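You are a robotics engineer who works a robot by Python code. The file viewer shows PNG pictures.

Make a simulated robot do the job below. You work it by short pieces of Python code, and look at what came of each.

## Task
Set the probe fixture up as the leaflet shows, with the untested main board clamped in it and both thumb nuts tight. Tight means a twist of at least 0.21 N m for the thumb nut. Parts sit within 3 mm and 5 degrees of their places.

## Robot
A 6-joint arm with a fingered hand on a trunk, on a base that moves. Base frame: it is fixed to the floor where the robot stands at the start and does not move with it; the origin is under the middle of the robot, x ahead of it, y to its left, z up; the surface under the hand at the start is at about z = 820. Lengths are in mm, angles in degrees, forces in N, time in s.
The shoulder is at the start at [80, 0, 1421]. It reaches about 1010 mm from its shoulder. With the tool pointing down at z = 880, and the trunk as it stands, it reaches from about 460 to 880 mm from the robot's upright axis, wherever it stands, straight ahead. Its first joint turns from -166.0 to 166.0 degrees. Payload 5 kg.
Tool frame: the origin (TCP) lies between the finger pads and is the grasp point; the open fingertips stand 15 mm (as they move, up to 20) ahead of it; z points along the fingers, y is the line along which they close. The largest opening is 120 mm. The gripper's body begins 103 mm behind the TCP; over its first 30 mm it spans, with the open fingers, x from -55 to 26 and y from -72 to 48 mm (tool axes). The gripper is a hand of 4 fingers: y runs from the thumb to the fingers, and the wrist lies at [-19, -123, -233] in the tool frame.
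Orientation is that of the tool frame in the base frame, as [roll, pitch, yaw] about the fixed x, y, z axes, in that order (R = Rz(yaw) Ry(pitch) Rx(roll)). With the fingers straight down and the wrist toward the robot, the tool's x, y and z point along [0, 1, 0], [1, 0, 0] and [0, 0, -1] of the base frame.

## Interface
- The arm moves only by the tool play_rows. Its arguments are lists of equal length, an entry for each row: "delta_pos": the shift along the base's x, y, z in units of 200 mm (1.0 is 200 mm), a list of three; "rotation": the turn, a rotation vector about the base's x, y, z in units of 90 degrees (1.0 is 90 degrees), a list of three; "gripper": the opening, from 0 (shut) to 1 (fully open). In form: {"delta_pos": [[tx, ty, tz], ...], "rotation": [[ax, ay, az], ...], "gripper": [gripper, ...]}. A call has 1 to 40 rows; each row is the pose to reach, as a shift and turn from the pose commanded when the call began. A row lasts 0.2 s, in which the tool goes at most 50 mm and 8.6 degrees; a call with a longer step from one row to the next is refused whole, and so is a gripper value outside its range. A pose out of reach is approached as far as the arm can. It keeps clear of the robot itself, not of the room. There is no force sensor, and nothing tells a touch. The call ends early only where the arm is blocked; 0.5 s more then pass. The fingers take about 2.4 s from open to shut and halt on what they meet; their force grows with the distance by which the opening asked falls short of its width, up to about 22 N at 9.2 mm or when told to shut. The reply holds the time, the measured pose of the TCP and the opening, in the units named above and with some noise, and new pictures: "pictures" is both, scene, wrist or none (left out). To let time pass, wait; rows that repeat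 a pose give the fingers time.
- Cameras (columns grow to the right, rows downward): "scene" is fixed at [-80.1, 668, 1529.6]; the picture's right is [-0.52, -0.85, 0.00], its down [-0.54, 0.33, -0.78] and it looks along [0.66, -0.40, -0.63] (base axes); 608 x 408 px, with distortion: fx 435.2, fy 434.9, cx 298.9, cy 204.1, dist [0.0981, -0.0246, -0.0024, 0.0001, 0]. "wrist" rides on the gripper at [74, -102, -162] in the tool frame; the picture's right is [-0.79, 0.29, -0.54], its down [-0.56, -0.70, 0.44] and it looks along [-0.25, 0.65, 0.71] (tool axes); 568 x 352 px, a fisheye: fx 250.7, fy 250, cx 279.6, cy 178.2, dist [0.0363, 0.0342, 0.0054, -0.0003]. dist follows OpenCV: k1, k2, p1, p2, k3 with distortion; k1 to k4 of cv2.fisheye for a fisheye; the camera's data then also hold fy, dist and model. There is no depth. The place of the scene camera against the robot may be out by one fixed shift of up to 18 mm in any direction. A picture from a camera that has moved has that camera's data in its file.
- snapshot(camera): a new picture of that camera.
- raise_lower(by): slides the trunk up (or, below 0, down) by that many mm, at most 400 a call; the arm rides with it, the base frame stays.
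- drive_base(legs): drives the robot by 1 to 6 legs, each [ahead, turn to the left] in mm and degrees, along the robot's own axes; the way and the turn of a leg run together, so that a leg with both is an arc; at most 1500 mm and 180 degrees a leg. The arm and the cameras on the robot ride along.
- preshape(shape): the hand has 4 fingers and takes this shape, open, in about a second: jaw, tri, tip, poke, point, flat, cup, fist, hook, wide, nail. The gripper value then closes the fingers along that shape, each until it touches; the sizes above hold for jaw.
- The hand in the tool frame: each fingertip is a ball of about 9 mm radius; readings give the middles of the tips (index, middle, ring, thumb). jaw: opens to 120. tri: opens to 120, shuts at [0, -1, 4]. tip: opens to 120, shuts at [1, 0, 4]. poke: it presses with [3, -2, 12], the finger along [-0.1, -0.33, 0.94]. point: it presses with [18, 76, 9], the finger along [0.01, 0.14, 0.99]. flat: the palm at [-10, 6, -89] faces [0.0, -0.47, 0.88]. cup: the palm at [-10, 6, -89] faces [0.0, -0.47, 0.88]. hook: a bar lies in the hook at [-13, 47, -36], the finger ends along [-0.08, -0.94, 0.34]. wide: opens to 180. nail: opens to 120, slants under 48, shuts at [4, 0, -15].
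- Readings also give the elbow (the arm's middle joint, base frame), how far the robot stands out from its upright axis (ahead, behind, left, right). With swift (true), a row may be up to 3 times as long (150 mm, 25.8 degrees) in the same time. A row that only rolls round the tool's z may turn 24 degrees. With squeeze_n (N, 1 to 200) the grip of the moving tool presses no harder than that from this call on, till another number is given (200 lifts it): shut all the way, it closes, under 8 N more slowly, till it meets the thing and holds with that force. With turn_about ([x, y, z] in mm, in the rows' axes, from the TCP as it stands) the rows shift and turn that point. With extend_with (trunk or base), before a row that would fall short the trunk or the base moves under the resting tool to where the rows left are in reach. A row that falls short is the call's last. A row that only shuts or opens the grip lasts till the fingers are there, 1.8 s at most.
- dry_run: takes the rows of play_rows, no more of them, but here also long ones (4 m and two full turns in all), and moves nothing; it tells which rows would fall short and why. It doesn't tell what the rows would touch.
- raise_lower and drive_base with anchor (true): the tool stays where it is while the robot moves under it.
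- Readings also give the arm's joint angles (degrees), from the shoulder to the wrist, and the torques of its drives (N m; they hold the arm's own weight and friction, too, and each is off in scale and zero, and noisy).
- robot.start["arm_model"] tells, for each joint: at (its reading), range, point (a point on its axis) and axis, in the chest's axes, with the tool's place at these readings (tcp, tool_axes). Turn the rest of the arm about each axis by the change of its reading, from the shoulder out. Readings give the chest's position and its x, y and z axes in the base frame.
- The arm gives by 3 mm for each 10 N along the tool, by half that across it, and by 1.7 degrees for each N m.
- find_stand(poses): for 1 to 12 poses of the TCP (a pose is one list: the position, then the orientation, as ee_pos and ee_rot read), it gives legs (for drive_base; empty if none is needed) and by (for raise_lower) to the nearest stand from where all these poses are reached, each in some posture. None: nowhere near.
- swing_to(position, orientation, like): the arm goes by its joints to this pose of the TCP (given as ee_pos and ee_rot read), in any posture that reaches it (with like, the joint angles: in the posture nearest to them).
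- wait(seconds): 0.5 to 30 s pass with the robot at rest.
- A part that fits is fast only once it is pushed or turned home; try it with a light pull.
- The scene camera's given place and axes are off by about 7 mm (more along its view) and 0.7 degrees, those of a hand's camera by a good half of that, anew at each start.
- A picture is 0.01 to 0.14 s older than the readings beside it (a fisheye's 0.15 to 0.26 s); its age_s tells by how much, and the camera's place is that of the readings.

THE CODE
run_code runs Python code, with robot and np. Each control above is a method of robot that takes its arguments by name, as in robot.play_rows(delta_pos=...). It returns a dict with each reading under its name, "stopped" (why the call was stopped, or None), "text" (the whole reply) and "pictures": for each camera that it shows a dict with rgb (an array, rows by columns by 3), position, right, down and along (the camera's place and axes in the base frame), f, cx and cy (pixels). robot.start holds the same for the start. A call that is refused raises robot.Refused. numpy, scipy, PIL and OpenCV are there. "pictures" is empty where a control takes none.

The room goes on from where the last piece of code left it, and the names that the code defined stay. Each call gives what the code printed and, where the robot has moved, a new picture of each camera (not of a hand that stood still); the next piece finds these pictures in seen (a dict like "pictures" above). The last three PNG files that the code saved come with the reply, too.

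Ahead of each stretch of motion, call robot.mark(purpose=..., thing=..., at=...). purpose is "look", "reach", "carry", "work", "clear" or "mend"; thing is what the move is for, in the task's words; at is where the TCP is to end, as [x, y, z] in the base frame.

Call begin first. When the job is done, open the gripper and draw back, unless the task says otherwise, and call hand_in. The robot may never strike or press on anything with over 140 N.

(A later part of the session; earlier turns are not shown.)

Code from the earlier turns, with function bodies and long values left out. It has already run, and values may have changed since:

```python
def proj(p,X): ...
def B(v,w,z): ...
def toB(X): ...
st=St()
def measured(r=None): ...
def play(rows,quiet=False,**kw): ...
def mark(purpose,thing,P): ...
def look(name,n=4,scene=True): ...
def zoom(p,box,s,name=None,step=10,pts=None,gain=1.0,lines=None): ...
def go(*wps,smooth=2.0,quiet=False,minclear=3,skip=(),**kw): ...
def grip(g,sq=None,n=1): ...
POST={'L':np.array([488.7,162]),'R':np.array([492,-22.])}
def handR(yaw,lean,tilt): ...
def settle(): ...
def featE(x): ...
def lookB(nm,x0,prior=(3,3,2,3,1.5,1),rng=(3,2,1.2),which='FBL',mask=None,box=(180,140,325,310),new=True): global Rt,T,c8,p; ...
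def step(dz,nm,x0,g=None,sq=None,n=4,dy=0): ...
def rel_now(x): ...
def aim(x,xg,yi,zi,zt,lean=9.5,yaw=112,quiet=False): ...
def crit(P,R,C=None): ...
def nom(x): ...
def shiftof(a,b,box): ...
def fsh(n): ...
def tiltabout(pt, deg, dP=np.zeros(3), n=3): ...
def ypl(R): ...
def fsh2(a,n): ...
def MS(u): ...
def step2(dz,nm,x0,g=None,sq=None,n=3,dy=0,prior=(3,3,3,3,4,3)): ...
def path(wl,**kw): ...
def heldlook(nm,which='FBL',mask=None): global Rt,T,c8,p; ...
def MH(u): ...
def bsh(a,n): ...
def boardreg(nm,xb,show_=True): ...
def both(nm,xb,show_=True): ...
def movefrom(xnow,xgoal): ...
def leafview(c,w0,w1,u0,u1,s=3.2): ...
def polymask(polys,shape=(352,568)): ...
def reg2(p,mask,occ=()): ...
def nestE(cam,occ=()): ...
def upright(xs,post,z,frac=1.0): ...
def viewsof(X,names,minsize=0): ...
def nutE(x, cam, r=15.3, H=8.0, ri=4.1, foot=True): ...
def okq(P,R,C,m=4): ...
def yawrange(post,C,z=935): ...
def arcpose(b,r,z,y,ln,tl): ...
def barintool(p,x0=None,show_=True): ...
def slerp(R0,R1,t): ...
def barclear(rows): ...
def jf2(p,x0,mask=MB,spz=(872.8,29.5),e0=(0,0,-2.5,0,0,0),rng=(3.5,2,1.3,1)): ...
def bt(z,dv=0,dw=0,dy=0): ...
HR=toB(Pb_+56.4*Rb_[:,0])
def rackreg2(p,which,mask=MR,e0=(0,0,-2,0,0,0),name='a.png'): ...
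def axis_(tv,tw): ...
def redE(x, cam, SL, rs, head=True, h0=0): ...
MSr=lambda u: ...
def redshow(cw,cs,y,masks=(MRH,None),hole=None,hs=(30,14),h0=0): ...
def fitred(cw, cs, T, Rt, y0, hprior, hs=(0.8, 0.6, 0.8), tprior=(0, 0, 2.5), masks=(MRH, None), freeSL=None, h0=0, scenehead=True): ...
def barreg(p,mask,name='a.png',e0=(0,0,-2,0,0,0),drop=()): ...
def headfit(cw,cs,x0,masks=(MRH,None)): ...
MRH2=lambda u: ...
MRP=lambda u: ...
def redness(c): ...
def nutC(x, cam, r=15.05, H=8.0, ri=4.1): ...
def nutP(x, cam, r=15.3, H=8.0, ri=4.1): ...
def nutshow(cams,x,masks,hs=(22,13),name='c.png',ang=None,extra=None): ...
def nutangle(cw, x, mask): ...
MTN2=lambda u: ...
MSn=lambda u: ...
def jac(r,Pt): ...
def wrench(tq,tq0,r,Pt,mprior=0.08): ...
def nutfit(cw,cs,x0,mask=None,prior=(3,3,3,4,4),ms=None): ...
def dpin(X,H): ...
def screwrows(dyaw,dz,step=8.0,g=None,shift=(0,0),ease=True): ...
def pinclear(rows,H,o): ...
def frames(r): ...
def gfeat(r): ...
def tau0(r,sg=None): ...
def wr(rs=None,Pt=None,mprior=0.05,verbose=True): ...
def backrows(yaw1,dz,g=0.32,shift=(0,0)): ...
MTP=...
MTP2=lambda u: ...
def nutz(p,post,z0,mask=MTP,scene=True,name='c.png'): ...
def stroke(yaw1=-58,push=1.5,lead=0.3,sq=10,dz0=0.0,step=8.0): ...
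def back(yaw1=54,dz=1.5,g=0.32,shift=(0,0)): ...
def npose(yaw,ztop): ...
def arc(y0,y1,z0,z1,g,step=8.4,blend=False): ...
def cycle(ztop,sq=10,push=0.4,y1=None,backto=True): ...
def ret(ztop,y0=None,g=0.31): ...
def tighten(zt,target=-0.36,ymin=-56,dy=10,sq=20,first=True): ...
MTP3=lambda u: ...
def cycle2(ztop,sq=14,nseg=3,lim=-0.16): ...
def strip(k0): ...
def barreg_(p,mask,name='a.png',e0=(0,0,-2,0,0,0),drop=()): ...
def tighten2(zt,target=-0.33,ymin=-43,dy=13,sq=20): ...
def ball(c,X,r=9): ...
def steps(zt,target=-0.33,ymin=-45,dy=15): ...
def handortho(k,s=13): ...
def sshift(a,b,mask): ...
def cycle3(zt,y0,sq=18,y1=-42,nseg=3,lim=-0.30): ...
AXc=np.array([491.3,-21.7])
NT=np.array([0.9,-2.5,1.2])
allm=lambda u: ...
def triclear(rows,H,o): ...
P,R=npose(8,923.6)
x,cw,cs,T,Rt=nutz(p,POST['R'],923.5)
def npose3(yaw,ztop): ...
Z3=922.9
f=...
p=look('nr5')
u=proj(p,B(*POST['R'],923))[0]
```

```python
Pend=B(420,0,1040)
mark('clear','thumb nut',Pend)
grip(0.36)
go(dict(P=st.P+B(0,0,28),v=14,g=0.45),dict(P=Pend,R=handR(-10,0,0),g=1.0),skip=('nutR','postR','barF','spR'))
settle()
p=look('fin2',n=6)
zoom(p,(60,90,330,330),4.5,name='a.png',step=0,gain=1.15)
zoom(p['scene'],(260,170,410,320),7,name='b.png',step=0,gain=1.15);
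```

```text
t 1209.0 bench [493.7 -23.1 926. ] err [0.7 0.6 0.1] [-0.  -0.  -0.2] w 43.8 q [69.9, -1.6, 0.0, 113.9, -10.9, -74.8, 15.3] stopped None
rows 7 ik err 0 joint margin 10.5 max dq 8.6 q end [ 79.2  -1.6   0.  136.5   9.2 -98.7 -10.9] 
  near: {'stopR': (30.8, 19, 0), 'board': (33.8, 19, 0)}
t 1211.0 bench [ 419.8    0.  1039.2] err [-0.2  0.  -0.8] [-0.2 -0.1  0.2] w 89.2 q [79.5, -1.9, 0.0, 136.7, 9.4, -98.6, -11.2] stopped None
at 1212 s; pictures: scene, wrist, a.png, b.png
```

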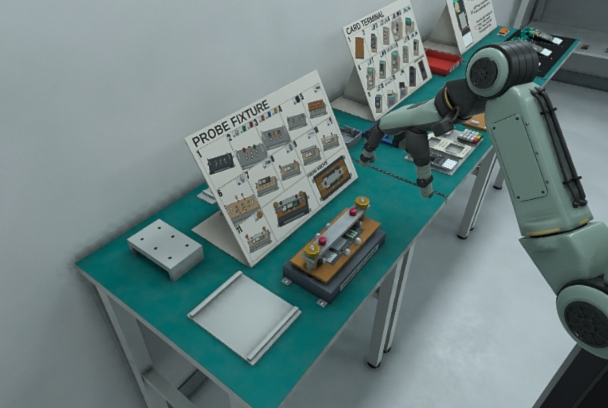

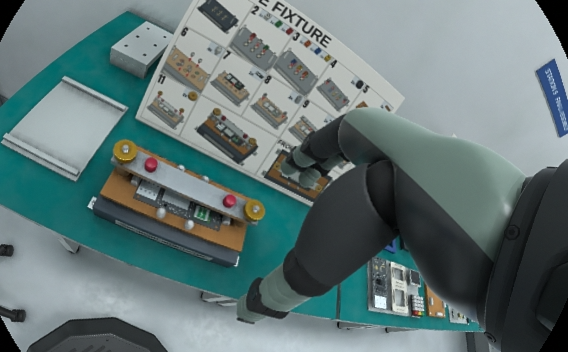

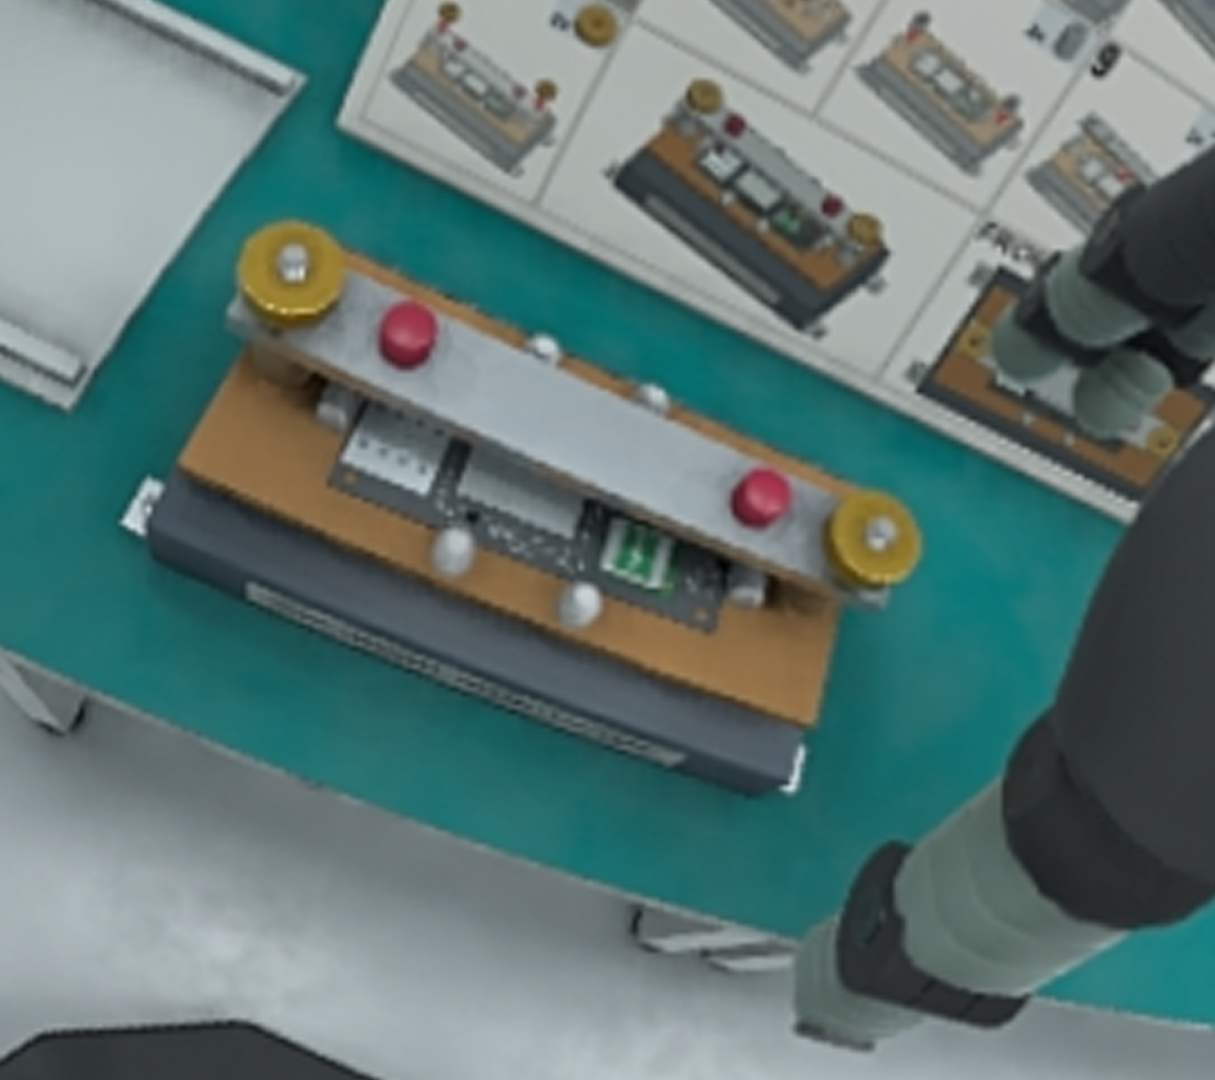

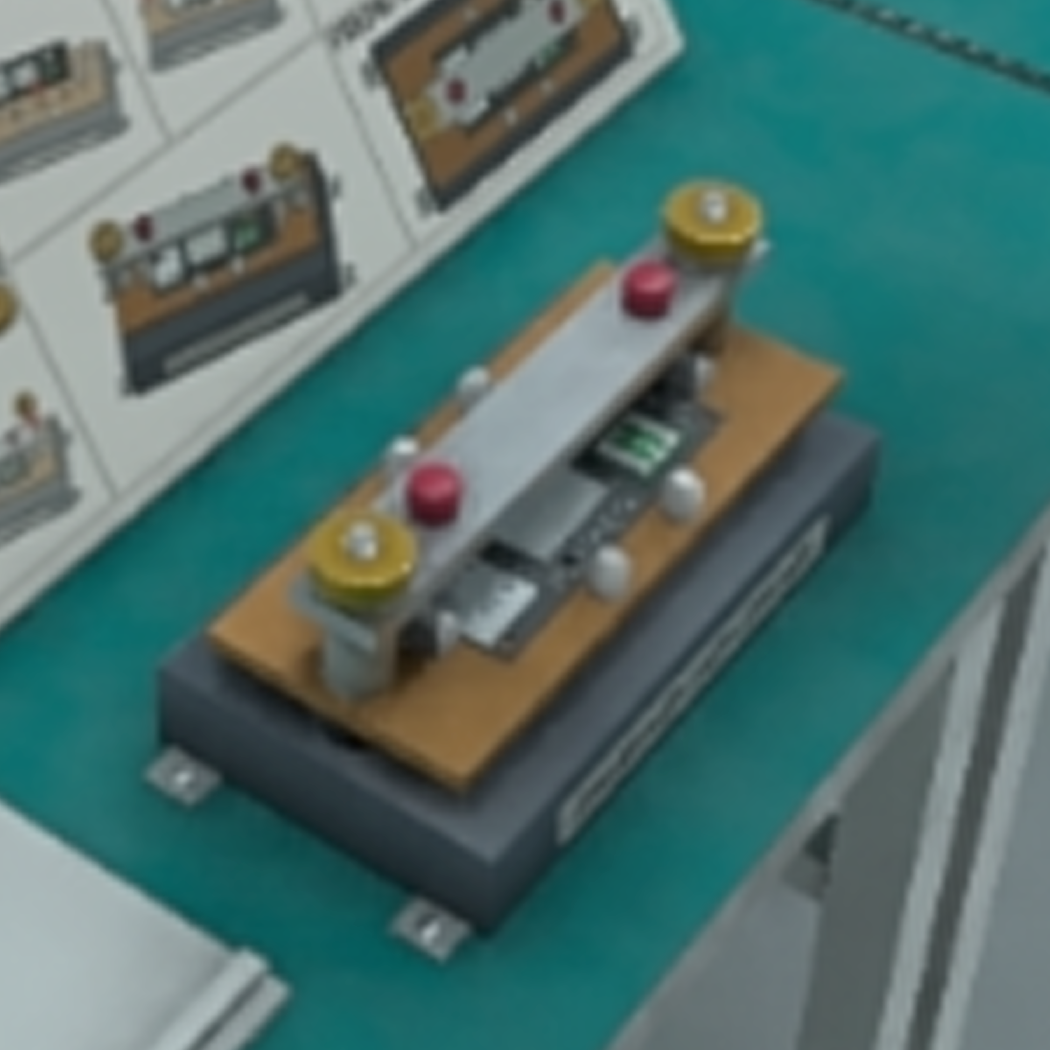

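Request:
hand_in()

```text
Handed in.
```

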